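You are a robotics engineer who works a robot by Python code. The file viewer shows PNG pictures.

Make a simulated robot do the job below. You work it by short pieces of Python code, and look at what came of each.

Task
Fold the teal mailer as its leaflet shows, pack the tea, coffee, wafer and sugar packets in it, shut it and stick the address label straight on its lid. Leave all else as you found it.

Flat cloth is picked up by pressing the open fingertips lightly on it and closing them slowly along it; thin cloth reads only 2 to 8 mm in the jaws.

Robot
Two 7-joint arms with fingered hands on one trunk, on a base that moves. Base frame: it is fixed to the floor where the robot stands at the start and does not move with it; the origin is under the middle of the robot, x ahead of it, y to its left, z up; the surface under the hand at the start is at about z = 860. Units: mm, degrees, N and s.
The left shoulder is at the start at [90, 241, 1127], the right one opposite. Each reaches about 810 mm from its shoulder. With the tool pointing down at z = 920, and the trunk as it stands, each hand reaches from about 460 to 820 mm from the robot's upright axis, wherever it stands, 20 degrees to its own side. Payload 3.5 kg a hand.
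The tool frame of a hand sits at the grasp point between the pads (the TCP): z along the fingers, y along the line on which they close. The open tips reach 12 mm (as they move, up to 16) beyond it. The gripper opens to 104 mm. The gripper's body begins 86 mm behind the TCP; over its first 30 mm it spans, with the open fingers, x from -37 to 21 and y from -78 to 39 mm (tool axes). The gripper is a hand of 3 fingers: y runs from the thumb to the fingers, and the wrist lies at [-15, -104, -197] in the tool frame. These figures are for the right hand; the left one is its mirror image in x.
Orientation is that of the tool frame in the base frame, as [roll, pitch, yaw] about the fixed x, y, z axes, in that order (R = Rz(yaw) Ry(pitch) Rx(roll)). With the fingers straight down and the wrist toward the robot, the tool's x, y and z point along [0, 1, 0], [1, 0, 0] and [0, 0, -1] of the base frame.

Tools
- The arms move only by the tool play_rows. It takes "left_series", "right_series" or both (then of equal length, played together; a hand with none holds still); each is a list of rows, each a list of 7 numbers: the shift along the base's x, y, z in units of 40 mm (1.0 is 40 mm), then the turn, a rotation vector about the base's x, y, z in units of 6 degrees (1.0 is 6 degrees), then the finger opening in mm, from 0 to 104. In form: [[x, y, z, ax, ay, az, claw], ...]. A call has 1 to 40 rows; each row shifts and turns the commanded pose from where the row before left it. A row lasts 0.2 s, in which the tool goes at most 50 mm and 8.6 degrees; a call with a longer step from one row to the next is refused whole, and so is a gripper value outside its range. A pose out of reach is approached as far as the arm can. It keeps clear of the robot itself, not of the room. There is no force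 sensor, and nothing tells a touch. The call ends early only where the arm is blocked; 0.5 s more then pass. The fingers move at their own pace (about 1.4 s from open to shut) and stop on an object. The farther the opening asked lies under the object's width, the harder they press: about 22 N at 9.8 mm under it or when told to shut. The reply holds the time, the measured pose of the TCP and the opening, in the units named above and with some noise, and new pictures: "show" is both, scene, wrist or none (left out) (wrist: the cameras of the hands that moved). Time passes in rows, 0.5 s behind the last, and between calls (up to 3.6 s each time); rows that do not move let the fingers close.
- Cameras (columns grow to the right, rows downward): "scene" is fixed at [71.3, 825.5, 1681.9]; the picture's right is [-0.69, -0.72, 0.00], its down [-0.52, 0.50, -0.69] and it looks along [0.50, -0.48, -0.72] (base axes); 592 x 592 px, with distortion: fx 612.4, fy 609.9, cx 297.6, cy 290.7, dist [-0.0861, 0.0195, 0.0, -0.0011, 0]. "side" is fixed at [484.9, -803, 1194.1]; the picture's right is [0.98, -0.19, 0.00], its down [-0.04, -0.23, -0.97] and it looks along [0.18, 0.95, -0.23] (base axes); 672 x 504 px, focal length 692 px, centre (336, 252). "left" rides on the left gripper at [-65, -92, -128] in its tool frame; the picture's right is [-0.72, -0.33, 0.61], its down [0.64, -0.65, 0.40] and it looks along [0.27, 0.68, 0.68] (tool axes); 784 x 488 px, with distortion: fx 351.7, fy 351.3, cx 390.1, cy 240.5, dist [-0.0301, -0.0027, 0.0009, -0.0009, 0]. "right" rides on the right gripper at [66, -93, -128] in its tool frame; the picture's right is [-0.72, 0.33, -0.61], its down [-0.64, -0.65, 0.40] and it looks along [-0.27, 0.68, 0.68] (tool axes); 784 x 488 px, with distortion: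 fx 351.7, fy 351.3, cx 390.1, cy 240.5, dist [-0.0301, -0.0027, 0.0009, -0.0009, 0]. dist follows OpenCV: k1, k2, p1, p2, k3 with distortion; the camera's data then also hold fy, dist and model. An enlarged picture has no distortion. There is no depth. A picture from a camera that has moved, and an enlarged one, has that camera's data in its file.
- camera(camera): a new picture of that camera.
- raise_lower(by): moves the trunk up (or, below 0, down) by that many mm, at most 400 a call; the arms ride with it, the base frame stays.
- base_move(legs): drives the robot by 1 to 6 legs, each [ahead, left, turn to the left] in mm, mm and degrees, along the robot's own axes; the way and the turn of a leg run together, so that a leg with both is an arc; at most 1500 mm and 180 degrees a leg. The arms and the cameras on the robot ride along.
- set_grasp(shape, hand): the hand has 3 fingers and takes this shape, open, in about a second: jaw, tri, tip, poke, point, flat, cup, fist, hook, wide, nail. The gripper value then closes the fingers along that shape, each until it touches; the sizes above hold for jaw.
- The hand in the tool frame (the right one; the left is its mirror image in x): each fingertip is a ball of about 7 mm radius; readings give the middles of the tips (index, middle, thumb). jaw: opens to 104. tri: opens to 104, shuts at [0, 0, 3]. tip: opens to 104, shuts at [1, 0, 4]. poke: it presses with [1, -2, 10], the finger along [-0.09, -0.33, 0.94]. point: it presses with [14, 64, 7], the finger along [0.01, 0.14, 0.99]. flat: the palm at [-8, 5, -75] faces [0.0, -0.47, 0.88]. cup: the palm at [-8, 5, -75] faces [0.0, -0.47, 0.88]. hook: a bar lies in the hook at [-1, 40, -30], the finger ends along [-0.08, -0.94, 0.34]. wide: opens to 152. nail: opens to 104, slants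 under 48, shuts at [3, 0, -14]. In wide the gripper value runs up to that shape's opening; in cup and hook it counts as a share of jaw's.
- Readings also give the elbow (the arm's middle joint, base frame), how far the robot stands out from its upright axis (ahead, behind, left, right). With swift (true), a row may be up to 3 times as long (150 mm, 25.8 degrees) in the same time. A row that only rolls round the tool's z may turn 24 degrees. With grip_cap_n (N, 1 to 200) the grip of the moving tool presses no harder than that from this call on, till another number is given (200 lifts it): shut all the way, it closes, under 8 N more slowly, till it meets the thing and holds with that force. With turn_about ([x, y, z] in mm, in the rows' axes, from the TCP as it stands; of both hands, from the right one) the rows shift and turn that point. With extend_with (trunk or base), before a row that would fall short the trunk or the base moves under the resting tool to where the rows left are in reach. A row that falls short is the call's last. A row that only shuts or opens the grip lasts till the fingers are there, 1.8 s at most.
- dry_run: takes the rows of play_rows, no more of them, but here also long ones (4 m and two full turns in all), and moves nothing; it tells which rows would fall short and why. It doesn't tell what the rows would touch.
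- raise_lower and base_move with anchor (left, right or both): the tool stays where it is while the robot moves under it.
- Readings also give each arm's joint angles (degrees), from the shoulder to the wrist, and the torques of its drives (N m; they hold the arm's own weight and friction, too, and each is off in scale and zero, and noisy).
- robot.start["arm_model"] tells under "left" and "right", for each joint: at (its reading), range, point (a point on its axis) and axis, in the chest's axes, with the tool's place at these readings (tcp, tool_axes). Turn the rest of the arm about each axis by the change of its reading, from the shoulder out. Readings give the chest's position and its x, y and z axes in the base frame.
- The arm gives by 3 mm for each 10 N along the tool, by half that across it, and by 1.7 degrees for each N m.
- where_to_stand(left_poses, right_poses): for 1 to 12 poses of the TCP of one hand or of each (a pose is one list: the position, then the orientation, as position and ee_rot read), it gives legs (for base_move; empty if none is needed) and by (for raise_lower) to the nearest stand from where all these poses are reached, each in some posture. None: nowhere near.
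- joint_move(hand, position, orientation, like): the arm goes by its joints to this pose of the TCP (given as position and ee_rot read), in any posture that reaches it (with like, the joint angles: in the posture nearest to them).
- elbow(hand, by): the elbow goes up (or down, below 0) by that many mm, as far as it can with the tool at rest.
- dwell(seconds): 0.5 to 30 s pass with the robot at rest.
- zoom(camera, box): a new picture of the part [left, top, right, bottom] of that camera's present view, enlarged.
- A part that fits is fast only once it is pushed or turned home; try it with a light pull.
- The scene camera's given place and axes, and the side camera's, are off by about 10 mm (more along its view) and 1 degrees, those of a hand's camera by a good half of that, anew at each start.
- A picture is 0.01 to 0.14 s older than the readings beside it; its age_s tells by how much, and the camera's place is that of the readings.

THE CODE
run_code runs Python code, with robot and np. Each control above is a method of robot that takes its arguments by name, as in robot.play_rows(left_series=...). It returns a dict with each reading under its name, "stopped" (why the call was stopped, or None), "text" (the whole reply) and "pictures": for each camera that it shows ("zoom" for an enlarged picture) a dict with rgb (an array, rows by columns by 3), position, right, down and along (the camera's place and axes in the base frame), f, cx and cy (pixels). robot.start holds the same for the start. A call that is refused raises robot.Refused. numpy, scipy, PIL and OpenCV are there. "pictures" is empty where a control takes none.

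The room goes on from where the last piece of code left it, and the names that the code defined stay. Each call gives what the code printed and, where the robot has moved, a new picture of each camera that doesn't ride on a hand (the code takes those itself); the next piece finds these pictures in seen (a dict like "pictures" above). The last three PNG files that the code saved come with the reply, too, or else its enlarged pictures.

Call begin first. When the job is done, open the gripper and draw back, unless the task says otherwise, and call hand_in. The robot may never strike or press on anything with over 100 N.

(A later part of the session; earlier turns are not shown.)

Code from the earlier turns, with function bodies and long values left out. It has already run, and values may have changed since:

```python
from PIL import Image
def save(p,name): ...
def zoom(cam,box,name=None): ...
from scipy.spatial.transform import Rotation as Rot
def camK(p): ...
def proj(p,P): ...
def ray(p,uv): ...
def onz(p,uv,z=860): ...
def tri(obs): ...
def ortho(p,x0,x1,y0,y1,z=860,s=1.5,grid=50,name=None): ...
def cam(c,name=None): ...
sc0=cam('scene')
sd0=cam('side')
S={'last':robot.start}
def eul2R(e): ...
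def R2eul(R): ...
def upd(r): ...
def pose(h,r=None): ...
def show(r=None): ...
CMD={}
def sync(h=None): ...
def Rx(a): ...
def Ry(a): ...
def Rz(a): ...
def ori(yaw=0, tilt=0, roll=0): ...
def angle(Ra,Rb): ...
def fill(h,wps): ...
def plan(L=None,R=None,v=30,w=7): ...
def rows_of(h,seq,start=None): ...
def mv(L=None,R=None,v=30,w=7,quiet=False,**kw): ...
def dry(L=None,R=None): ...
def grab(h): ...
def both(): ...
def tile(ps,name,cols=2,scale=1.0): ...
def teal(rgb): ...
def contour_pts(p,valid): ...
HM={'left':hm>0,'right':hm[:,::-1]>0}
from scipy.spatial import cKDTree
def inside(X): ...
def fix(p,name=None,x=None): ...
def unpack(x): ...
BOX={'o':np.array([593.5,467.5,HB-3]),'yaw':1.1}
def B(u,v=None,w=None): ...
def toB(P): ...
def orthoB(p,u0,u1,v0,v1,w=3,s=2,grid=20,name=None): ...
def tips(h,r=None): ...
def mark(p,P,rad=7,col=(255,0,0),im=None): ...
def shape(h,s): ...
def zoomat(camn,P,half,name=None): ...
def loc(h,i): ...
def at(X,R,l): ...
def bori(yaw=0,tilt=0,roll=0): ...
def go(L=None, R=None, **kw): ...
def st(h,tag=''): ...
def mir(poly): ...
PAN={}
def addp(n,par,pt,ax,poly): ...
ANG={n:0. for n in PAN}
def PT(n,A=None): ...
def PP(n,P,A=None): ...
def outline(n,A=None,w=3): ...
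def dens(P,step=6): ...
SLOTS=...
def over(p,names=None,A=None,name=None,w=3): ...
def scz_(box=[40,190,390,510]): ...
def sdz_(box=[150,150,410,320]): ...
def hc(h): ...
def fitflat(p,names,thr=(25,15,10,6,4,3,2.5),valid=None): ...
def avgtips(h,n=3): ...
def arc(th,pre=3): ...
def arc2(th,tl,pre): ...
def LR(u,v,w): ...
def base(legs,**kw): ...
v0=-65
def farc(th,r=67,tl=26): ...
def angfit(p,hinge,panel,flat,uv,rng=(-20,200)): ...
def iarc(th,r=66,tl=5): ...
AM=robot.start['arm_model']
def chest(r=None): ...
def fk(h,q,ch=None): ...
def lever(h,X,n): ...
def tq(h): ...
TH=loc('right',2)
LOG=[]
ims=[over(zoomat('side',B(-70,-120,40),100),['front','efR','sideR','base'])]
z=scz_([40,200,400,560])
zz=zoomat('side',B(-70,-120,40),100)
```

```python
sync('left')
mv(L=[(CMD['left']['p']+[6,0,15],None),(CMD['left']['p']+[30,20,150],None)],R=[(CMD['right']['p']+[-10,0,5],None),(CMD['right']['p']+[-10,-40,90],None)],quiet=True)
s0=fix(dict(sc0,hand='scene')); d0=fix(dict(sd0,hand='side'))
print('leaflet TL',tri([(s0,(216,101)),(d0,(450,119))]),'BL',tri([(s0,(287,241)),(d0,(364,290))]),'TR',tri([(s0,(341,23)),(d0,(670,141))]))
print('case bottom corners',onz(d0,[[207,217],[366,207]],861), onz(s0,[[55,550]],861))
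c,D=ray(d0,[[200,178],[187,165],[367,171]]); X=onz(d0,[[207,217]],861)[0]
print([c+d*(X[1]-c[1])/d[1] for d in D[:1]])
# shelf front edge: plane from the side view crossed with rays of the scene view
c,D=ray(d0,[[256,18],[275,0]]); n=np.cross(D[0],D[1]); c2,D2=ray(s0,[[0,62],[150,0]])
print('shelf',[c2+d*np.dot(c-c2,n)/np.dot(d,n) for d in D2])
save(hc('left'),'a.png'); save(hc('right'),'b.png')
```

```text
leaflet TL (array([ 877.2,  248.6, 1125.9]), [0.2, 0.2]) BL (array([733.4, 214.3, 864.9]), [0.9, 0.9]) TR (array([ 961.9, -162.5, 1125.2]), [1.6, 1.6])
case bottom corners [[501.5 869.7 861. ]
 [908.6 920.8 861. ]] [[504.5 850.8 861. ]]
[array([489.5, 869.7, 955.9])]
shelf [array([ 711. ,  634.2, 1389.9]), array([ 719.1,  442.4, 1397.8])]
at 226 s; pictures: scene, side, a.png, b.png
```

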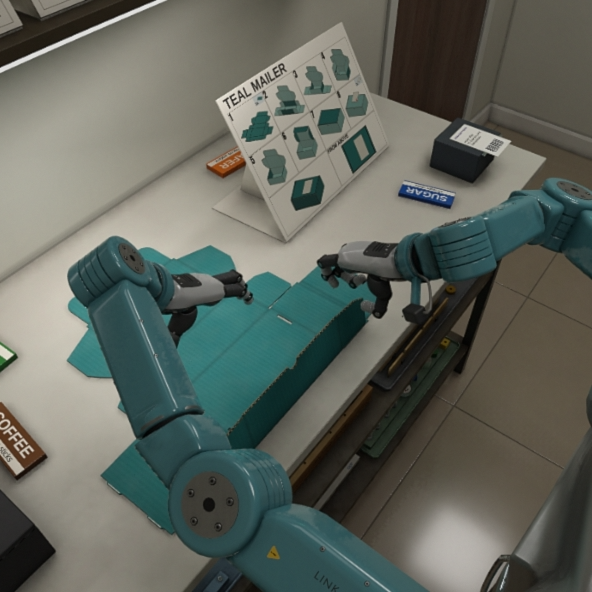

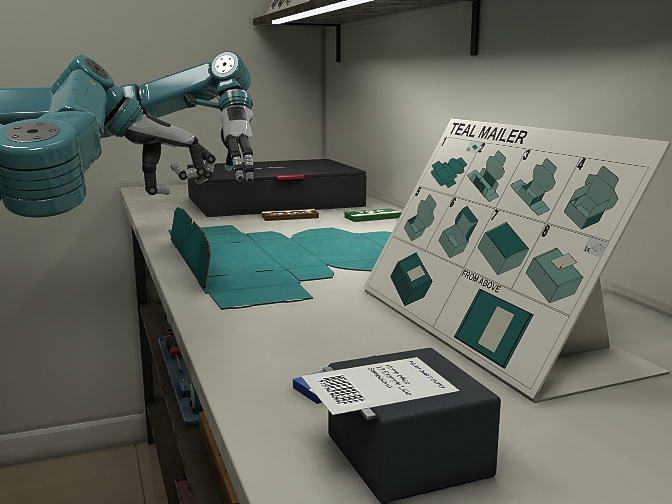

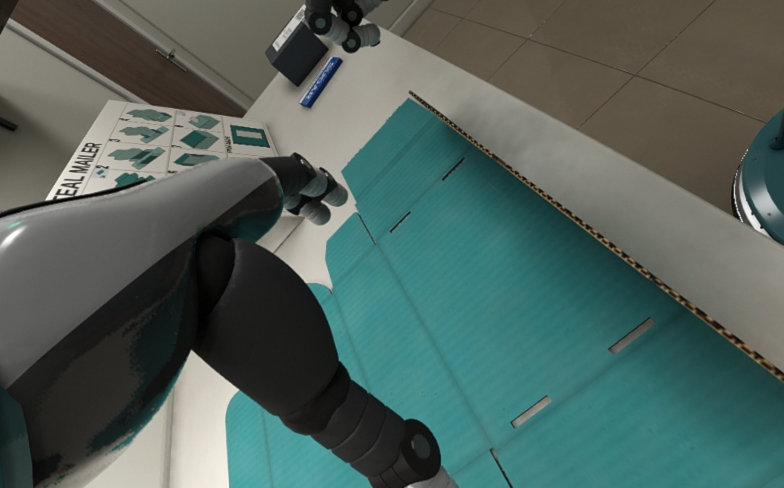

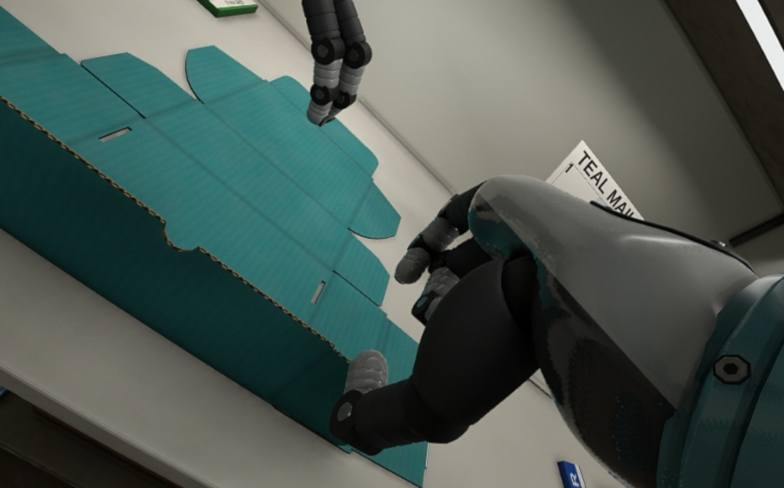

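```python
LIM={h:np.array(AM[h]['range']) for h in AM}
def chest_at(x,y,hd,dz=0):
    C0=np.array([[0.9807,0,-0.1953],[0,1,0],[0.1953,0,0.9807]]).T
    return np.array([x,y,0])+Rz(hd)@np.array([70,0,1131+dz]),Rz(hd)@C0
def ik(h,P,R,ch=None,q0=None,margin=3):
    ch=ch or chest(); q0=np.array(S['last'][h+'_joint angles'],float) if q0 is None else np.array(q0,float)
    lo,hi=LIM[h][:,0]+margin,LIM[h][:,1]-margin; q=np.clip(q0,lo,hi)
    for it in range(60):
        p,Rm,pts,axs=fk(h,q,ch)
        e=np.r_[P-p,Rot.from_matrix(R@Rm.T).as_rotvec()*200]
        if np.linalg.norm(e)<0.5: break
        J=np.array([np.r_[np.cross(axs[i],p-pts[i]),axs[i]*200] for i in range(7)]).T
        free=np.ones(7,bool)
        for _ in range(3):
            Jf=J*free; dq=Jf.T@np.linalg.solve(Jf@Jf.T+np.eye(6)*100,e); dq=np.degrees(dq)
            blk=((q<=lo+1e-6)&(dq<0))|((q>=hi-1e-6)&(dq>0))
            if not blk.any(): break
            free&=~blk
        dq*=min(1,20/max(np.abs(dq).max(),1e-9)); q=np.clip(q+dq,lo,hi)
    return q,np.linalg.norm(e),pts
PKn={'left':np.array([-2.,2,3.5]),'right':np.array([2.,2,3.5])}
def Lhold(w=5): 
    R_=bori(-90,10,-30); return (at(B(112,88,w),R_,PKn['left']),R_)
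print(Lhold()[1][:,2])
def Rpinch(beta,gam,tl,r=65,v=-35):
    b=np.radians(beta); g=np.radians(beta+gam)
    X=B(76.5-153*np.cos(b)-r*np.cos(g),v,1.5+153*np.sin(b)+r*np.sin(g)); R_=bori(0,tl)
    return (at(X,R_,[0,0,3]),R_)
def Lback(th,r=66,v=92):
    t=np.radians(th); R_=bori(-100,20,0); R_=Rot.from_rotvec(np.radians(max(0,105-th)*0.9+5)*(Rz(BOX['yaw'])@[0,1,0])).as_matrix()@R_
    return (at(B(76.5+r*np.cos(t)+9*np.sin(t),v,1.5+r*np.sin(t)-9*np.cos(t)),R_,PKn['left']),R_)
FL=np.array([-11,101.7,-14.6])
def Rflat(w=5):
    R_=bori(0,-10); return (at(B(30,-10,w),R_,FL),R_)
Ls=[Lhold(),Lback(55),Lback(90),Lback(125)]; Rs=[Rpinch(0,99,12),Rpinch(45,80,-18),Rpinch(85,65,-40),Rflat()]
for stand in [(60,440,0,0),(60,440,-10,0),(80,470,-10,80),(100,470,-5,120),(100,500,-15,120),(120,470,-10,160)]:
    ch=chest_at(*stand); print(stand)
    for h,Ps in (('left',Ls),('right',Rs)):
        q=None
        for P,R_ in Ps:
            q,e,pts=ik(h,P,R_,ch,q); print('  ',h,'%.0f'%e,q.round(0),'elb',pts[3].round(0),'wr',pts[5].round(0))
```

```text
[-0.5 -0.3 -0.9]
(60, 440, 0, 0)
   left 0 [ 79.  16. -47.  34. 102. -95. -55.] elb [ 430.  744. 1031.] wr [ 708.  720. 1013.]
   left 43 [  86.    9.  -37.    5.  108. -112.  -58.] elb [ 431.  743. 1033.] wr [708. 761. 996.]
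   left 40 [  91.    7.  -43.    5.  104. -108.  -81.] elb [ 450.  700. 1095.] wr [ 722.  739. 1043.]
   left 89 [  91.    6.  -47.    5.  107. -110.  -90.] elb [ 450.  693. 1091.] wr [ 723.  727. 1037.]
   right 0 [  83.   20.  -82.  139.   29. -112.   91.] elb [ 429.  121. 1040.] wr [ 333.  377. 1101.]
   right 0 [  97.   12.  -62.   96.   69. -111.   66.] elb [ 450.  164. 1119.] wr [ 509.  406. 1247.]
   right 34 [ 111.  -11.  -66.   25.   73. -108.   27.] elb [ 413.  327. 1203.] wr [ 671.  419. 1264.]
   right 0 [  80.   14.  -81.  121.   46. -104.   87.] elb [ 430.  152. 1023.] wr [ 395.  423. 1082.]
(60, 440, -10, 0)
   left 0 [ 67.  37. -42.  58. 107. -91. -46.] elb [ 437.  786. 1002.] wr [ 708.  720. 1013.]
   left 12 [  76.   26.  -35.   23.  114. -111.  -51.] elb [ 484.  699. 1063.] wr [746. 753. 983.]
   left 0 [ 58.  42. -28.  78. 112. -90. -48.] elb [407. 820. 987.] wr [ 666.  741. 1058.]
   left 0 [ 46.  50. -23. 101. 108. -78. -48.] elb [364. 859. 978.] wr [ 594.  729. 1069.]
   right 0 [  85.   11.  -84.  130.   29. -104.   85.] elb [ 387.  108. 1045.] wr [ 333.  377. 1101.]
   right 0 [ 100.   -2.  -65.   83.   68. -105.   58.] elb [ 409.  170. 1133.] wr [ 509.  406. 1247.]
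   right 59 [116. -20. -83.  22.  94. -93.  26.] elb [ 388.  270. 1205.] wr [ 632.  394. 1263.]
   right 0 [ 105.    2. -102.  111.   62.  -79.   95.] elb [ 407.  150. 1141.] wr [ 395.  423. 1082.]
(80, 470, -10, 80)
   left 0 [ 60.  33. -44.  58. 105. -83. -51.] elb [ 443.  801. 1047.] wr [ 709.  720. 1013.]
   left 13 [  68.   23.  -36.   25.  114. -104.  -58.] elb [ 493.  714. 1101.] wr [743. 756. 983.]
   left 0 [ 49.  40. -31.  80. 109. -82. -54.] elb [ 406.  842. 1033.] wr [ 666.  741. 1058.]
   left 0 [ 38.  48. -28. 102. 103. -69. -54.] elb [ 363.  881. 1028.] wr [ 594.  729. 1069.]
   right 0 [ 74.  19. -93. 134.  13. -99.  86.] elb [ 370.  101. 1071.] wr [ 333.  376. 1101.]
   right 0 [  90.    7.  -70.   97.   63. -101.   62.] elb [ 419.  155. 1159.] wr [ 509.  406. 1247.]
   right 29 [108. -20. -90.  21.  95. -92.  23.] elb [ 416.  299. 1241.] wr [ 668.  419. 1269.]
   right 0 [  98.    6. -112.  115.   49.  -75.  101.] elb [ 423.  162. 1177.] wr [ 395.  423. 1082.]
(100, 470, -5, 120)
   left 0 [ 60.  25. -47.  49. 103. -82. -57.] elb [ 444.  788. 1075.] wr [ 709.  720. 1013.]
   left 27 [  71.   13.  -43.    9.  114. -104.  -68.] elb [ 461.  764. 1089.] wr [724. 758. 995.]
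   left 59 [  76.   10.  -49.    5.  112. -103.  -92.] elb [ 492.  709. 1137.] wr [ 744.  740. 1019.]
   left 106 [  74.    9.  -52.    5.  115. -103. -103.] elb [ 488.  705. 1126.] wr [735. 733. 998.]
   right 0 [  68.   24.  -99.  137.    3. -101.   90.] elb [ 395.  104. 1085.] wr [ 333.  377. 1101.]
   right 0 [  84.   16.  -72.  108.   60. -101.   69.] elb [ 450.  143. 1170.] wr [ 509.  406. 1247.]
   right 0 [100. -16. -71.  23.  73. -99.  24.] elb [ 459.  308. 1248.] wr [ 706.  438. 1268.]
   right 0 [ 68.  16. -95. 119.  28. -92.  87.] elb [ 409.  144. 1081.] wr [ 395.  423. 1082.]
(100, 500, -15, 120)
   left 0 [ 50.  39. -43.  67. 106. -75. -50.] elb [ 458.  833. 1066.] wr [ 709.  720. 1013.]
   left 0 [ 61.  27. -40.  28. 121. -99. -62.] elb [ 498.  766. 1084.] wr [755. 756. 974.]
   left 0 [ 41.  48. -35.  88. 114. -69. -57.] elb [ 425.  883. 1073.] wr [ 666.  741. 1058.]
   left 0 [ 30.  56. -33. 108. 105. -54. -56.] elb [ 390.  921. 1083.] wr [ 595.  730. 1069.]
   right 0 [ 68.  22. -97. 132.   6. -91.  82.] elb [ 335.   97. 1087.] wr [ 333.  377. 1101.]
   right 0 [ 87.   8. -75. 100.  61. -96.  61.] elb [ 406.  155. 1180.] wr [ 509.  406. 1247.]
   right 25 [104. -20. -90.  27.  93. -89.  23.] elb [ 422.  299. 1260.] wr [ 673.  422. 1270.]
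   right 0 [  90.    6. -114.  114.   40.  -74.   98.] elb [ 407.  161. 1178.] wr [ 395.  423. 1082.]
(120, 470, -10, 160)
   left 0 [ 50.  33. -45.  58. 105. -76. -58.] elb [ 454.  804. 1094.] wr [ 708.  720. 1013.]
   left 14 [  59.   23.  -39.   25.  115. -101.  -66.] elb [ 513.  713. 1139.] wr [743. 755. 985.]
   left 0 [ 39.  41. -33.  81. 109. -74. -63.] elb [ 411.  853. 1088.] wr [ 666.  741. 1058.]
   left 0 [ 27.  49. -31. 102. 102. -60. -64.] elb [ 367.  891. 1091.] wr [ 595.  729. 1070.]
   right 0 [  63.   21. -104.  130.   -3.  -95.   89.] elb [ 376.  100. 1102.] wr [ 333.  377. 1101.]
   right 0 [ 80.  11. -77. 107.  54. -98.  68.] elb [ 442.  141. 1186.] wr [ 509.  406. 1247.]
   right 3 [ 99. -20. -90.  25.  90. -90.  26.] elb [ 458.  298. 1277.] wr [ 702.  436. 1268.]
   right 0 [  82.    6. -117.  113.   33.  -78.  104.] elb [ 444.  165. 1177.] wr [ 395.  423. 1082.]
at 226 s; pictures: none, as the robot has not moved
```

```python
def goto_base(x,y,hd,**kw):
    bx,by,bh=S['last']['robot x, y, heading']
    dh=hd-bh; d=Rz(-bh)@np.array([x-bx,y-by,0])
    if abs(dh)<1: return base([[float(d[0]),float(d[1]),0]],**kw)
    return base([[float(d[0]),float(d[1]),0],[0,0,float(dh)]],**kw)
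def trunk(by,**kw):
    r=upd(robot.raise_lower(by=by,**kw)); sync(); print('trunk',r['chest position'],r['stopped']); return r
go(R=[([500,330,1020],bori(0,5))],quiet=True)
trunk(120,anchor='both')
goto_base(105,450,-2,anchor='both')
shape('left','poke'); shape('right','jaw'); show()
print(dry(L=[(Lhold()[0]+[0,0,60],Lhold()[1]),Lhold()],R=[(Rpinch(0,99,12)[0]+[0,0,60],Rpinch(0,99,12)[1]),Rpinch(0,99,12),Rpinch(25,88,-5),Rpinch(50,78,-20),Rpinch(82,66,-36)]))
```

```text
trunk [-22.1, 404.8, 1178.0] None
base [54.1, 434.6, 4.9] None
left [555.0, 538.3, 997.3] [179.8, 0.0, 6.2] gap 0.2 poke q [78.0, 27.1, -55.5, 89.4, 90.8, -82.3, -33.0] elb [365.0, 815.9, 1093.3]
right [498.8, 332.3, 1020.5] [175.1, 0.0, 99.4] gap 95.9 jaw q [84.8, 44.5, -67.4, 139.5, 50.4, -100.8, 78.5] elb [394.5, 26.2, 1129.4]
t 234.4 base [54.1, 434.6, 4.9] chest [108.3, 438.9, 1179.0] stopped None
left hand would fall short: row 1, 2, 3, 4, 5 (row 1: the arm is stretched; short by 19.0 mm and 5.0 degrees; the last pose is in reach with the trunk moved by -200.0 mm; with extend_with the robot looks for a place from which the rows are in reach)
right hand would fall short: row 5 (row 5: the arm is stretched; short by 6.0 mm and 1.0 degrees; the last pose is in reach with the trunk moved by -100.0 mm; with extend_with the robot looks for a place from which the rows are in reach)
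left fingertips at the last pose, as now bent (base frame): [[627.0, 567.0, 866.0], [658.0, 584.0, 902.0], [643.0, 580.0, 905.0]]
right fingertips at the last pose, as now bent (base frame): [[691.0, 457.0, 1015.0], [691.0, 440.0, 1015.0], [599.0, 437.0, 1084.0]]
at 234 s; pictures: scene, side
```

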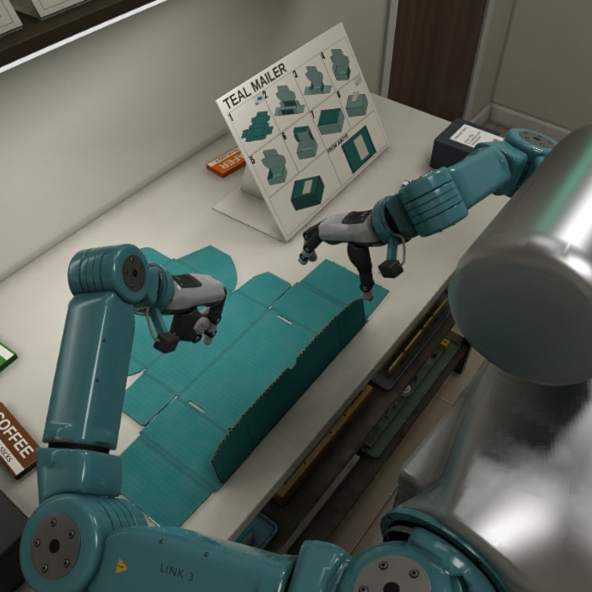

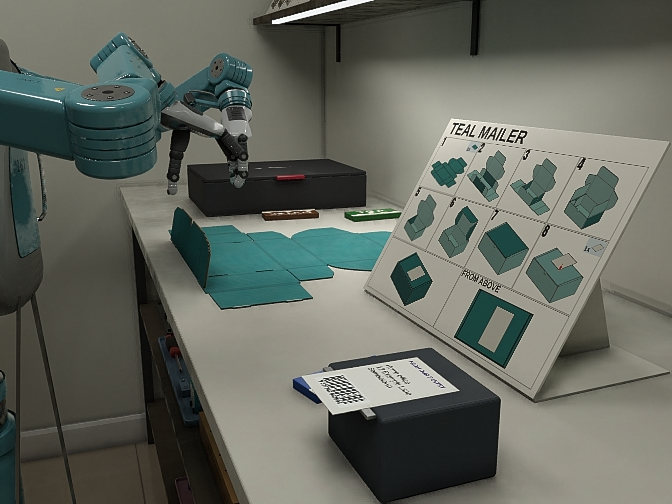

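```python
print(S['last']['text'])
r=goto_base(110,455,-3); print(r['text'][-420:])
print(dry(L=[(Lhold()[0]+[0,0,60],Lhold()[1]),Lhold()],R=[(Rpinch(0,99,12)[0]+[0,0,60],Rpinch(0,99,12)[1]),Rpinch(0,99,12),Rpinch(25,88,-5),Rpinch(50,78,-20),Rpinch(82,66,-36)]))
```

```text
time: 234.4
left_position: [555.0, 538.3, 997.3]
left_ee_rot: [179.8, 0.0, 6.2]
left_finger_gap: 0.2
left_shape: poke
left_fingertips: [[-2.3, -0.3, 3.1], [9.4, -3.2, -46.5], [-6.5, -2.5, -41.0]]
left_joint angles: [78.0, 27.1, -55.5, 89.4, 90.8, -82.3, -33.0]
left_joint torques: [15.98, 1.43, 7.04, 1.06, 0.4, 0.59, 0.19]
left_elbow: [365.0, 815.9, 1093.3]
right_position: [498.8, 332.3, 1020.5]
right_ee_rot: [175.1, 0.0, 99.4]
right_finger_gap: 95.9
right_shape: jaw
right_fingertips: [[6.1, 58.4, 2.6], [-10.9, 55.3, 4.3], [1.5, -58.5, 2.0]]
right_joint angles: [84.8, 44.5, -67.4, 139.5, 50.4, -100.8, 78.5]
right_joint torques: [8.4, 0.87, 3.56, 0.61, -0.58, 0.18, 0.09]
right_elbow: [394.5, 26.2, 1129.4]
trunk travel left (down, up): [-273.0, 481.0]
robot x, y, heading: [54.1, 434.6, 4.9]
stands out: [570.0, 240.0, 433.0, 503.0]
chest position: [108.3, 438.9, 1179.0]
chest axes: [[0.9853, 0.0821, -0.1498], [-0.083, 0.9965, 0.0], [0.1492, 0.0124, 0.9887]]
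base [107.8, 456.7, -2.9] None
oint angles: [84.8, 44.5, -67.4, 139.5, 50.4, -100.9, 78.5]
right_joint torques: [8.58, 0.42, 3.45, 0.52, -0.57, 0.18, 0.08]
right_elbow: [388.3, 6.3, 1131.3]
trunk travel left (down, up): [-273.0, 481.0]
robot x, y, heading: [107.8, 456.7, -2.9]
stands out: [570.0, 240.0, 433.0, 503.0]
chest position: [161.5, 451.5, 1179.7]
chest axes: [[0.9874, -0.0506, -0.1496], [0.0512, 0.9987, 0.0002], [0.1494, -0.0078, 0.9887]]
right hand would fall short: row 1 (row 1: joint 4 at its end (1 is at the shoulder); short by 60.0 mm and 5.0 degrees; another posture of the arm reaches the last pose; with extend_with the robot looks for a place from which the rows are in reach)
left fingertips at the last pose, as now bent (base frame): [[626.0, 567.0, 866.0], [659.0, 584.0, 902.0], [644.0, 581.0, 903.0]]
right fingertips at the last pose, as now bent (base frame): [[690.0, 458.0, 1015.0], [694.0, 441.0, 1013.0], [598.0, 436.0, 1084.0]]
at 236 s; pictures: scene, side
```

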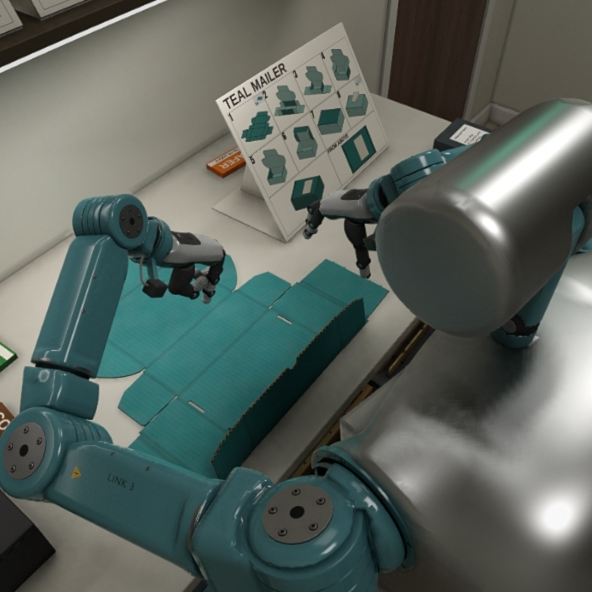

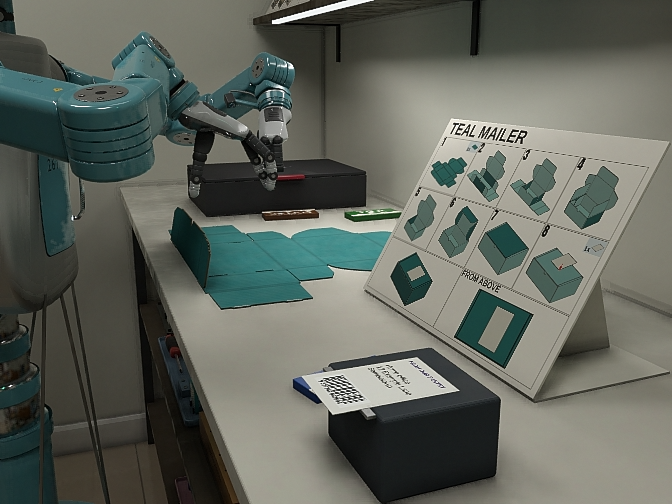

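```python
z=scz_([40,200,400,560]); fitflat(z,['tuck','dustR','ebR','inR','ebL'],thr=(6,4,3))
P,R_=Lhold()
go(L=[(P+[0,0,80],R_),(P+[0,0,25],R_)])
PKn['left']=loc('left',0); print(PKn)
go(L=[Lhold(14)],v=8,quiet=True); mv(L=[Lhold(4)],v=4,quiet=True); st('left')
for tl in (12,6,0):
    P,R_=Rpinch(0,99,tl)
    print(tl,dry(R=[(P+[25,-30,50],bori(0,0)),(P+[0,0,35],R_),(P,R_),Rpinch(25,88,-8),Rpinch(50,78,-20),Rpinch(82,66,-36)])[:260])
```

```text
fit [531.5 460.1   9.6] inl 350 / 526 rms 0.92
left [627.9 566.  892.9] err [-2.3 -2.5  0.2] aerr 0.4 gap 0.2 q [64.7, 28.4, -48.4, 59.6, 106.6, -86.8, -45.3]
{'left': array([-3. ,  0. ,  2.5]), 'right': array([2. , 2. , 3.5])}
 left tips [[115.2, 89.0, 10.0], [149.3, 99.8, 46.0], [134.6, 99.4, 48.5]] err [2.6 0.3 7.1] tq [10.5, 4.39, 1.83, -0.86, -2.06, 0.73, -0.45]
12 every row is in reach
right fingertips at the last pose, as now bent (base frame): [[689.0, 458.0, 1015.0], [693.0, 441.0, 1013.0], [598.0, 436.0, 1084.0]]
6 every row is in reach
right fingertips at the last pose, as now bent (base frame): [[689.0, 458.0, 1015.0], [693.0, 441.0, 1013.0], [598.0, 436.0, 1084.0]]
0 every row is in reach
right fingertips at the last pose, as now bent (base frame): [[689.0, 458.0, 1015.0], [693.0, 441.0, 1013.0], [598.0, 436.0, 1084.0]]
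at 240 s; pictures: scene, side, 305_zoom.png
```

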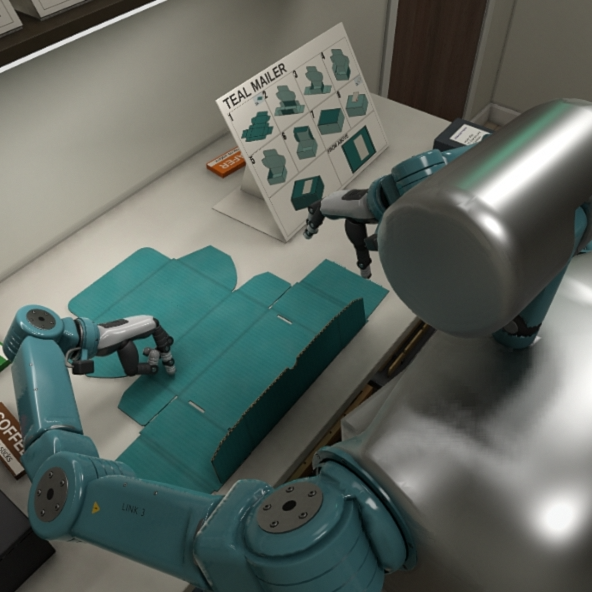

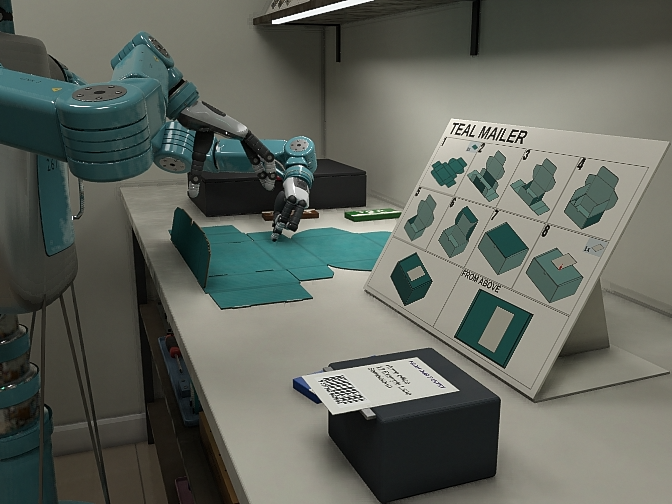

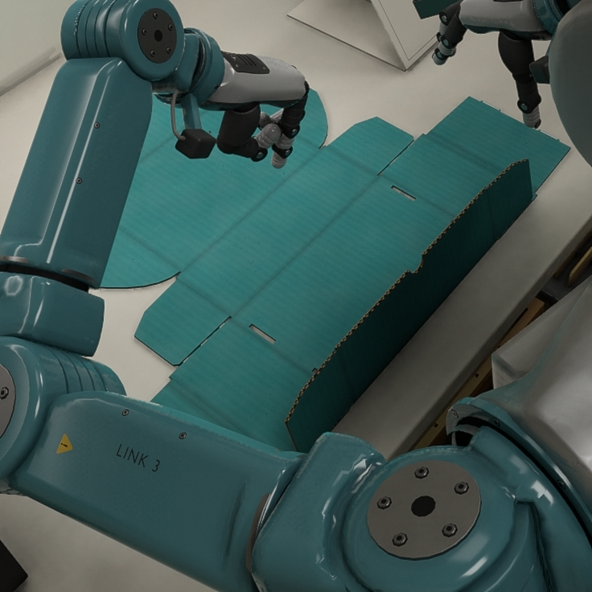

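```python
print(S['last']['left_elbow'],toB(S['last']['left_elbow']))
r=upd(robot.elbow(hand='left',by=50)); print(r['left_elbow'],r['stopped']); st('left')
P,R_=Rpinch(0,99,6)
go(R=[(P+[25,-30,50],bori(0,0),60),(P+[0,0,35],R_)])
go(R=[(P,R_)],v=10)
ims=[over(zoomat('side',B(-70,-50,60),90),['front','efR','base'])]
mv(R=[(None,None,0)],grip_cap_n=12); print(S['last']['right_fingertips'])
ims.append(over(zoomat('side',B(-70,-50,60),90),['front','efR','base'])); tile(ims,'a.png')
```

```text
[440.9, 792.3, 1032.9] [-34.2 342.6 171.9]
[454.9, 811.2, 1079.0] None
 left tips [[115.2, 89.8, 10.2], [149.3, 100.5, 46.3], [134.6, 100.1, 48.8]] err [2.5 1.1 7.3] tq [11.03, 2.93, 2.4, -0.78, -1.44, 1.24, -0.29]
right [471.8 414.2 964.7] err [ 0.2 -0.3  0. ] aerr 0.1 gap 64.8 q [88.5, 20.2, -89.0, 140.6, 39.5, -105.9, 99.1]
right [472.2 415.  929.7] err [0.6 0.5 0. ] aerr 0.1 gap 61.0 q [84.7, 20.9, -94.2, 139.1, 32.3, -103.3, 99.2]
right [472.6 415.2 930.3] err [1.  0.7 0.6] aerr 0.3 gap 0.2 q [84.7, 20.9, -94.2, 139.2, 32.3, -103.3, 99.2]
[[4.7, 2.9, 3.6], [-12.3, 4.9, 4.3], [0.5, -9.5, 3.0]]
at 247 s; pictures: scene, side, a.png
```

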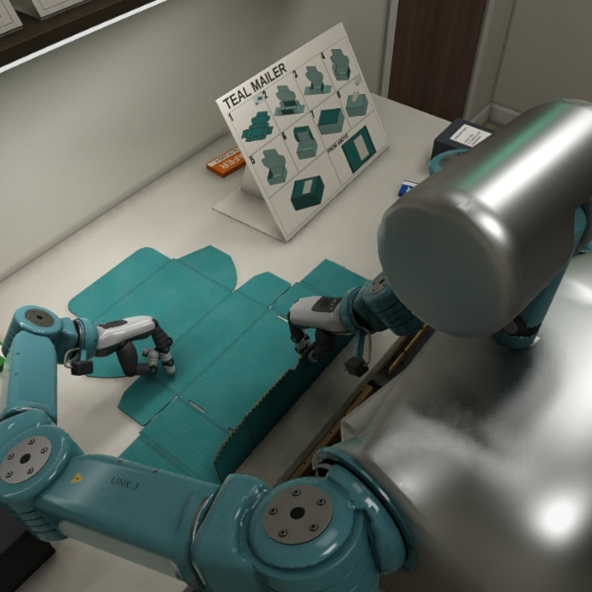

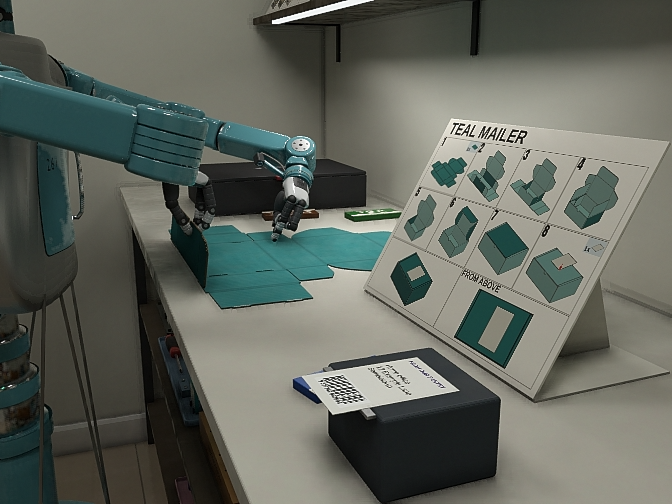

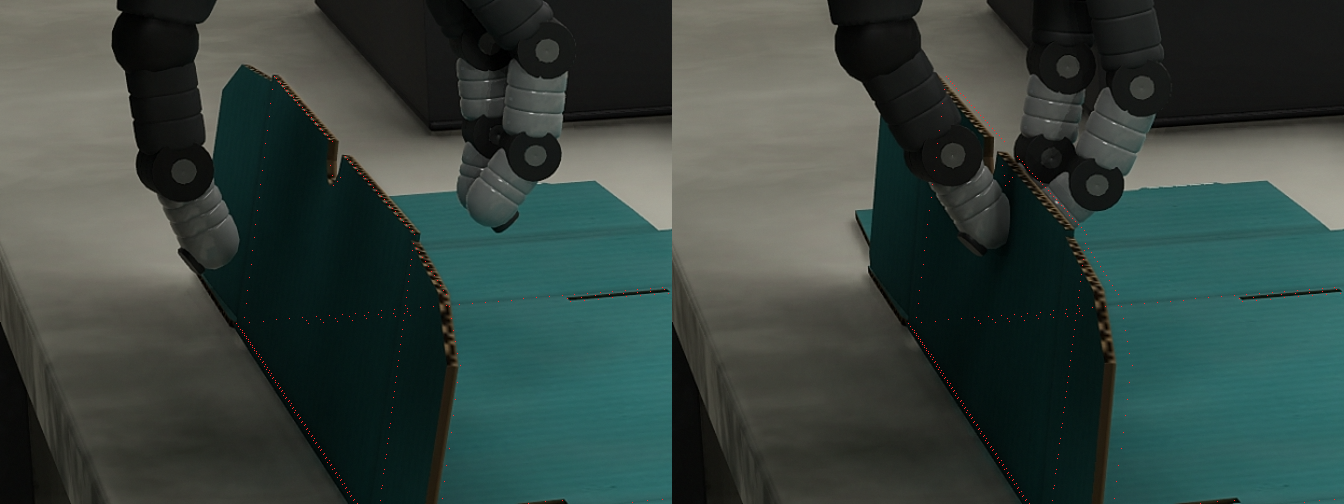

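```python
def sw(b): return Rpinch(b,np.interp(b,[0,25,50,82],[99,88,78,66]),np.interp(b,[0,25,50,82],[6,-8,-20,-36]))
mv(R=[sw(b) for b in np.arange(4,40.1,4)],quiet=True); st('right'); st('left')
zoomat('side',B(0,0,80),220,'a.png');
```

```text
right tips [[-3.1, -28.4, 153.5], [-1.7, -45.2, 153.5], [-15.0, -34.1, 158.1]] err [0.4 0.5 0.6] tq [11.16, -1.31, 4.83, 0.35, -0.64, 0.5, 0.22]
 left tips [[115.8, 87.9, 10.9], [149.2, 101.3, 46.2], [134.5, 100.9, 48.7]] err [2.4 1.7 7.2] tq [9.36, 1.52, 1.83, -0.69, -1.4, 1.18, -0.31]
at 250 s; pictures: scene, side, a.png
```

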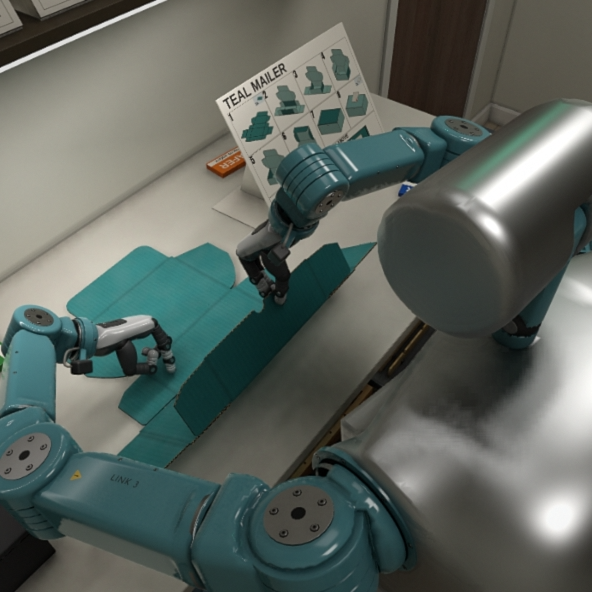

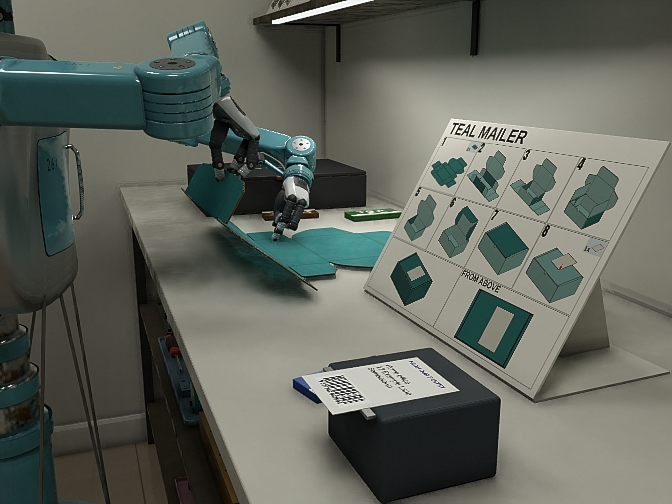

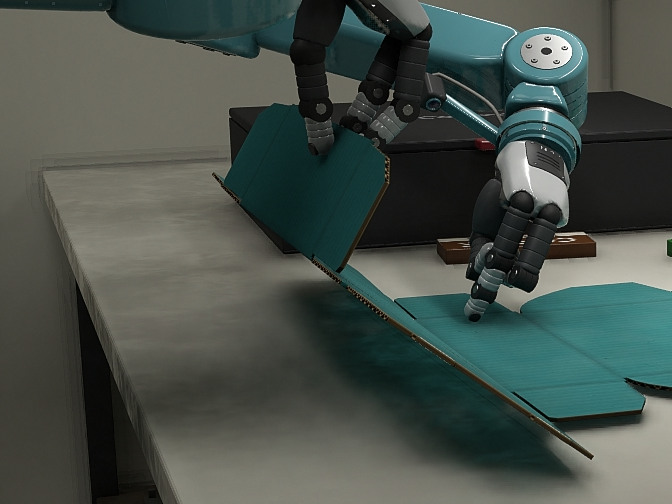

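```python
mv(R=[sw(b) for b in np.linspace(44,82,10)],quiet=True); st('right'); st('left')
zoomat('side',B(50,0,80),220,'a.png');
```

```text
right tips [[111.7, -30.6, 183.2], [113.6, -48.4, 182.7], [102.3, -36.3, 191.8]] err [-0.1 -1.8 -1.3] tq [13.43, 0.27, 2.82, 0.94, 0.41, 0.69, 0.26]
 left tips [[116.2, 86.0, 10.0], [150.3, 101.0, 46.7], [135.5, 100.5, 49.1]] err [3.6 1.6 7.6] tq [9.19, 1.75, 1.54, -0.13, -1.18, 0.11, -0.16]
at 253 s; pictures: scene, side, a.png
```

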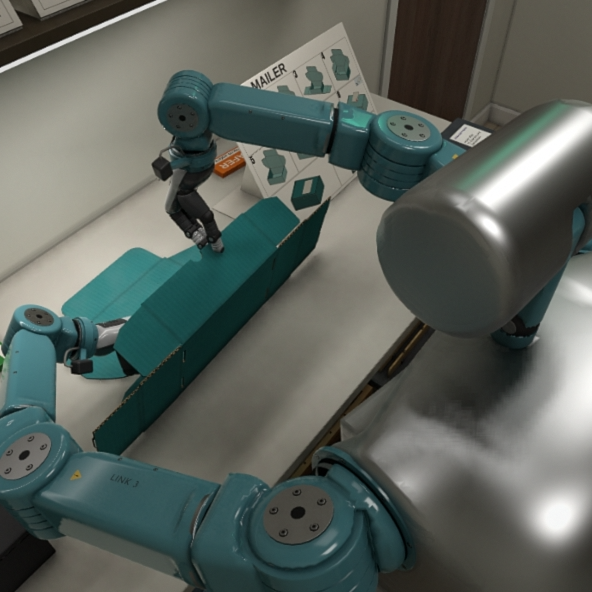

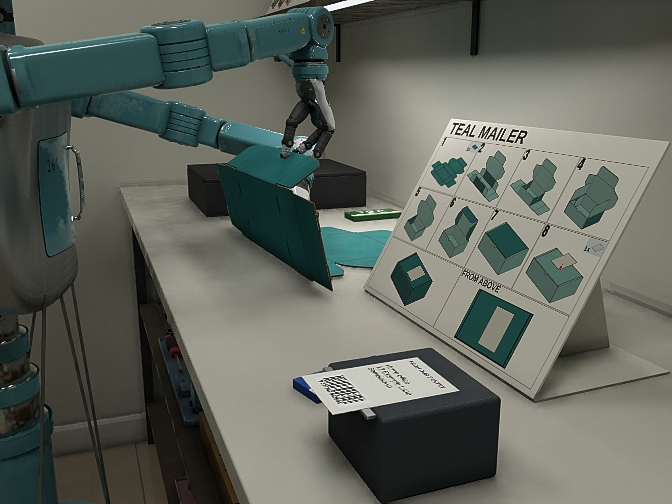

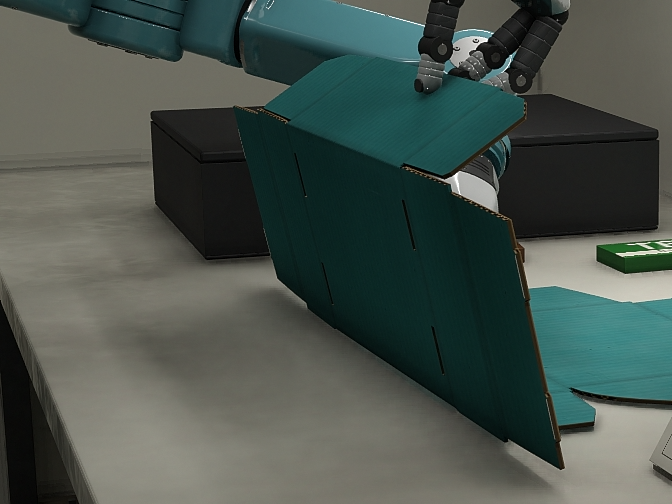

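```python
upd(robot.dwell(seconds=25))
mv(R=[sw(b) for b in np.linspace(77,57,5)],quiet=True); st('right')
z=scz_([40,200,400,560]); o_old=(BOX['o'].copy(),BOX['yaw']); fitflat(z,['tuck'],thr=(15,10,6,4,3)); BOX['o'],BOX['yaw']=o_old
P,R_=Lhold(40)
L=[(P,R_),(P+Rz(BOX['yaw'])@np.array([10,170,20]),R_)]
print(dry(L=L)[:200]); mv(L=L)
zoomat('side',B(50,0,80),220,'a.png');
```

```text
right tips [[38.3, -29.6, 176.1], [41.7, -46.8, 175.3], [28.1, -36.0, 180.6]] err [ 0.  -0.2 -1.6] tq [10.57, -2.34, 5.03, 0.29, 0.56, 0.93, 0.21]
fit [555.2 428.2  16.6] inl 89 / 158 rms 0.86
every row is in reach
left fingertips at the last pose, as now bent (base frame): [[609.0, 745.0, 922.0], [642.0, 754.0, 956.0], [627.0, 751.0, 957.0]]
left [615.7 737.4 922.7] err [3.  1.6 1.1] aerr 0.2 gap 0.2 q [80.4, 48.7, -78.2, 51.9, 134.6, -92.6, -64.7]
at 281 s; pictures: scene, side, a.png
```

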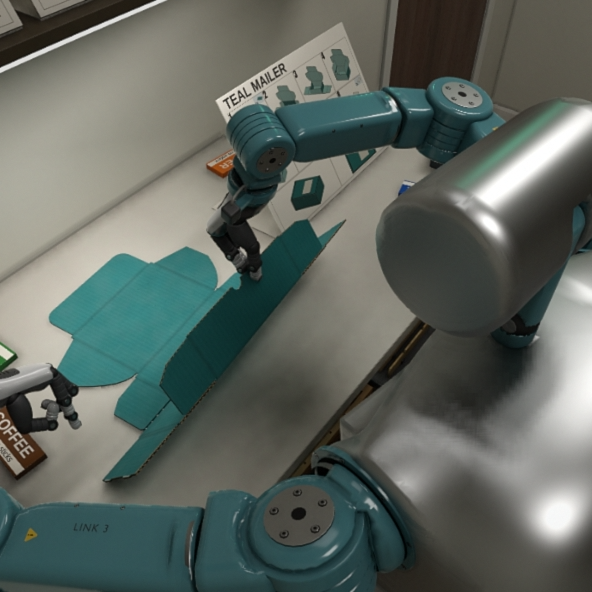

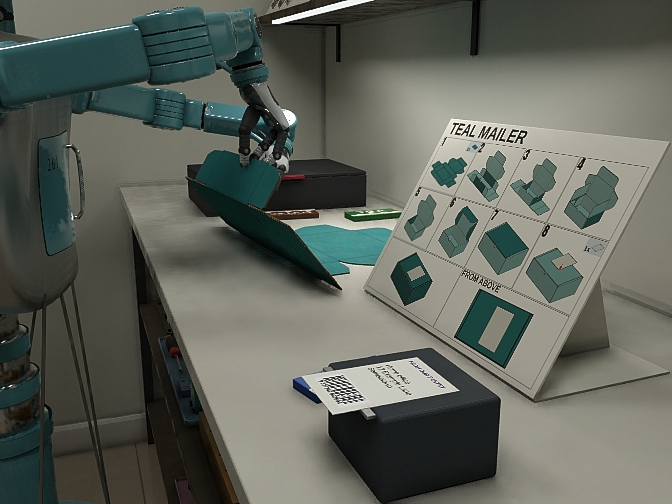

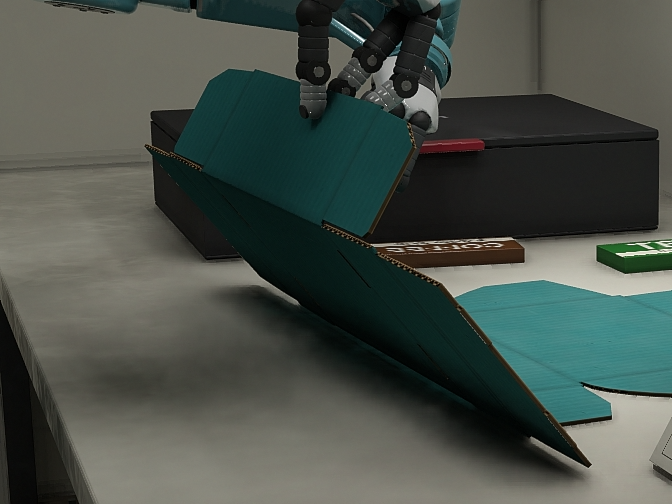

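```python
z=scz_([30,190,380,520]); BOX['o'][:2]=[545,450]; BOX['yaw']=15
fitflat(z,['tuck','dustL','dustR','ebL'],thr=(20,15,10,6,4,3)); over(z,['tuck','lid','dustL','dustR','ebL','back'],name='a.png')
T_=toB(tips('right')); G=(T_[2]+(T_[0]+T_[1])/2)/2; print(G,np.hypot(G[0]-76.5,G[2]-1.5))
```

```text
fit [549.5 459.9  16.2] inl 414 / 425 rms 0.95
[ 13.8 -35.8 177.8] 187.07981051047764
at 281 s; pictures: a.png
```

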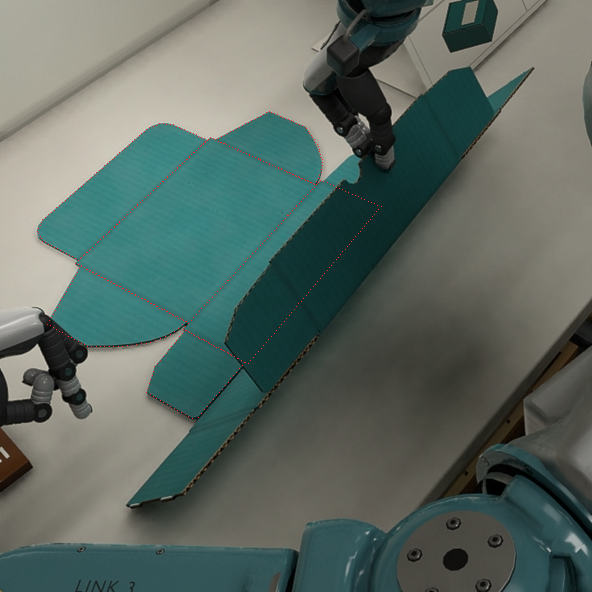

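```python
oA=BOX['o'].copy(); yA=BOX['yaw']; oB=np.array([535,458,861.]); yB=10
path=[]
for s in np.linspace(0.1,1,10):
    BOX['o']=oA+(oB-oA)*s; BOX['yaw']=yA+(yB-yA)*s
    P,R_=Rpinch(51*(1-s),66+24*s,-23+27*s,r=66); R_=ori(9.6+0.4*s,-23+27*s)
    path.append((P,R_))
print(dry(R=path)[:200])
mv(R=path,v=12); st('right')
ANG['front']=90; ANG['back']=45
over(zoomat('side',B(80,0,80),220),name='a.png');
```

```text
every row is in reach
right fingertips at the last pose, as now bent (base frame): [[467.0, 416.0, 927.0], [473.0, 400.0, 927.0], [456.0, 410.0, 927.0]]
right [467.  410.8 930.6] err [ 1.5  0.6 -0.9] aerr 0.3 gap 0.2 q [100.1, 19.0, -105.4, 139.7, 41.0, -94.0, 111.1]
 right tips [[-73.5, -27.3, 65.7], [-70.4, -46.6, 66.6], [-83.6, -33.6, 65.8]] err [ 1.5  0.6 -0.9] tq [8.18, -0.47, 3.32, 0.85, -0.41, -0.05, 0.01]
at 286 s; pictures: scene, side, a.png
```

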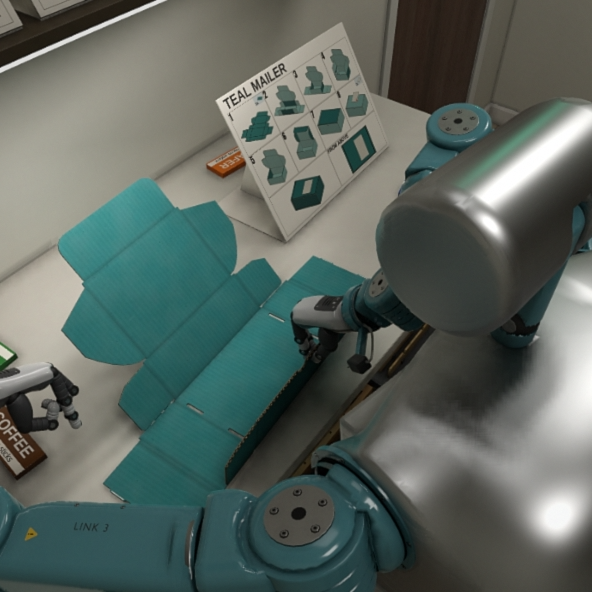

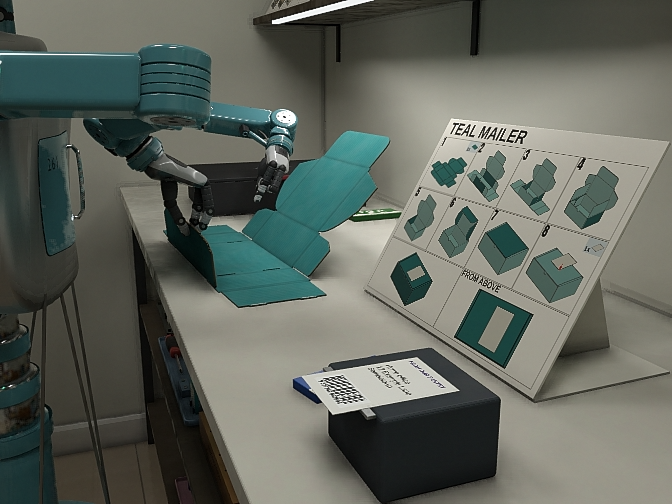

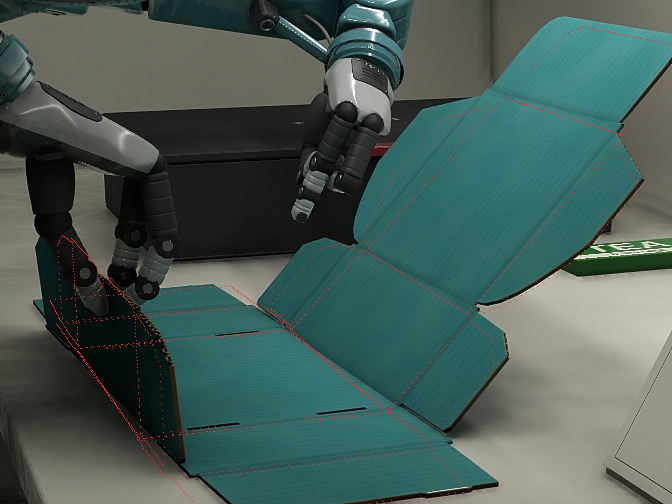

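```python
_flat={k:0 for k in PAN}
_all={n:dens(outline(n,_flat,1.5),3) for n in PAN}; FREE={}
for n in PAN:
    oth=cKDTree(np.concatenate([dens(outline(k,_flat,1.5),1) for k in PAN if PAN[k]['par']==n or PAN[n]['par']==k])); d,_=oth.query(_all[n]); FREE[n]=_all[n][d>2.5]
FREE['base']=np.concatenate([dens(s,4) for s in SLOTS])
def inpoly(poly,Q):
    x,y=Q[:,0],Q[:,1]; ins=np.zeros(len(Q),bool)
    for a,b in zip(poly,np.roll(poly,-1,0)):
        if a[1]!=b[1]: ins^=((a[1]>y)!=(b[1]>y))&(x<(b[0]-a[0])*(y-a[1])/(b[1]-a[1])+a[0])
    return ins
def visible(c,Xb,A):
    cb=toB(c); vis=np.ones(len(Xb),bool)
    for n in PAN:
        R,t=PT(n,A); cl=(cb-t)@R; Xl=(Xb-t)@R; den=Xl[:,2]-cl[2]; den[np.abs(den)<1e-9]=1e-9
        s=(1.5-cl[2])/den; Q=cl+(Xl-cl)*s[:,None]; L=np.linalg.norm(Xl-cl,axis=1)
        vis&=~((s>0)&((1-s)*L>6)&inpoly(PAN[n]['poly'],Q))
    return vis
def fit(pics,angs=(),place=True,names=None,thr=(20,12,8,5,4,3),verbose=True):
    names=names or list(PAN); D=[]
    for p in pics:
        valid=HM[p['hand']] if p['hand'] in HM and not p.get('zoomed') else np.ones(p['rgb'].shape[:2],bool)
        valid=valid.copy(); valid[:3]=0; valid[-3:]=0; valid[:,:3]=0; valid[:,-3:]=0
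        c=contour_pts(p,valid)[::2]; D.append((c,cKDTree(c),valid))
    def setq(q):
        BOX['o'][:2]=q[:2]; BOX['yaw']=q[2]
        for a,v in zip(angs,q[3:]): ANG[a]=v
    q=np.r_[BOX['o'][:2],BOX['yaw'],[ANG[a] for a in angs]]; q00=q.copy()
    mask=np.r_[[float(place)]*3,np.ones(len(angs))]
    pts=lambda: np.concatenate([PP(n,FREE[n]) for n in names]+[np.zeros((0,3))])
    for t in thr:
        for it in range(3):
            setq(q); Xb=pts(); X=B(Xb); Js=[]; rs=[]; tot=0
            dX=[]
            for k in range(len(q)):
                e=np.zeros(len(q)); e[k]=0.05; setq(q+e); dX.append(B(pts()))
            setq(q)
            for p,(c,T,valid) in zip(pics,D):
                uv=proj(p,X); H,W=valid.shape
                ok=(uv[:,0]>3)&(uv[:,0]<W-4)&(uv[:,1]>3)&(uv[:,1]<H-4)&visible(p['position'],Xb,ANG)
                ok[ok]&=valid[uv[ok,1].astype(int),uv[ok,0].astype(int)]; tot+=ok.sum()
                sc=((X-p['position'])@p['along'])/p['f']
                d,i=T.query(uv); ok&=d*sc<t
                tg=np.gradient(uv,axis=0); tg/=np.linalg.norm(tg,axis=1,keepdims=True)+1e-9; nr=np.c_[-tg[:,1],tg[:,0]]
                rs.append((((c[i]-uv)*nr).sum(1)*sc)[ok])
                Js.append(np.stack([((proj(p,x_)-uv)*nr).sum(1)*sc/0.05 for x_ in dX],1)[ok])
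            J=np.concatenate(Js)*mask; r=np.concatenate(rs); w_=1/np.sqrt(1+(r/2)**2)
            q=q+np.linalg.solve(J.T@(J*w_[:,None])+np.eye(len(q))*1.0,J.T@(r*w_))
    setq(q)
    if verbose: print('fit',q[:3].round(1),{a:round(float(ANG[a]),1) for a in angs},'inl %d/%d rms %.2f'%(len(r),tot,np.sqrt((r**2).mean())))
def overv(p,name=None):
    im=np.ascontiguousarray(p['rgb'].copy()); Xb=np.concatenate([dens(outline(n,None,1.5),4) for n in PAN]+[FREE['base']])
    for uv in proj(p,B(Xb[visible(p['position'],Xb,ANG)])):
        if 0<=uv[0]<im.shape[1]-1 and 0<=uv[1]<im.shape[0]-1: im[int(round(uv[1])),int(round(uv[0]))]=(255,60,60)
    if name: Image.fromarray(im).save(name)
    return im
def look(angs=(),place=True,hands=(),half=(330,230),ctr=(40,0,90),**kw):
    ps=[zoomat('scene',B(*ctr),half[0]),zoomat('side',B(*ctr),half[1])]+[hc(h) for h in hands]
    if place or angs: fit(ps,angs,place,**kw)
    tile([overv(p) for p in ps],'a.png'); return ps
BOX['yaw']=14; ANG['back']=48
ps=look(['back','lid','front'],hands=['right','left'])
```

```text
fit [538.9 462.9  13.3] {'back': 48.6, 'lid': -2.7, 'front': 86.1} inl 2133/2996 rms 1.08
at 286 s; pictures: a.png
```

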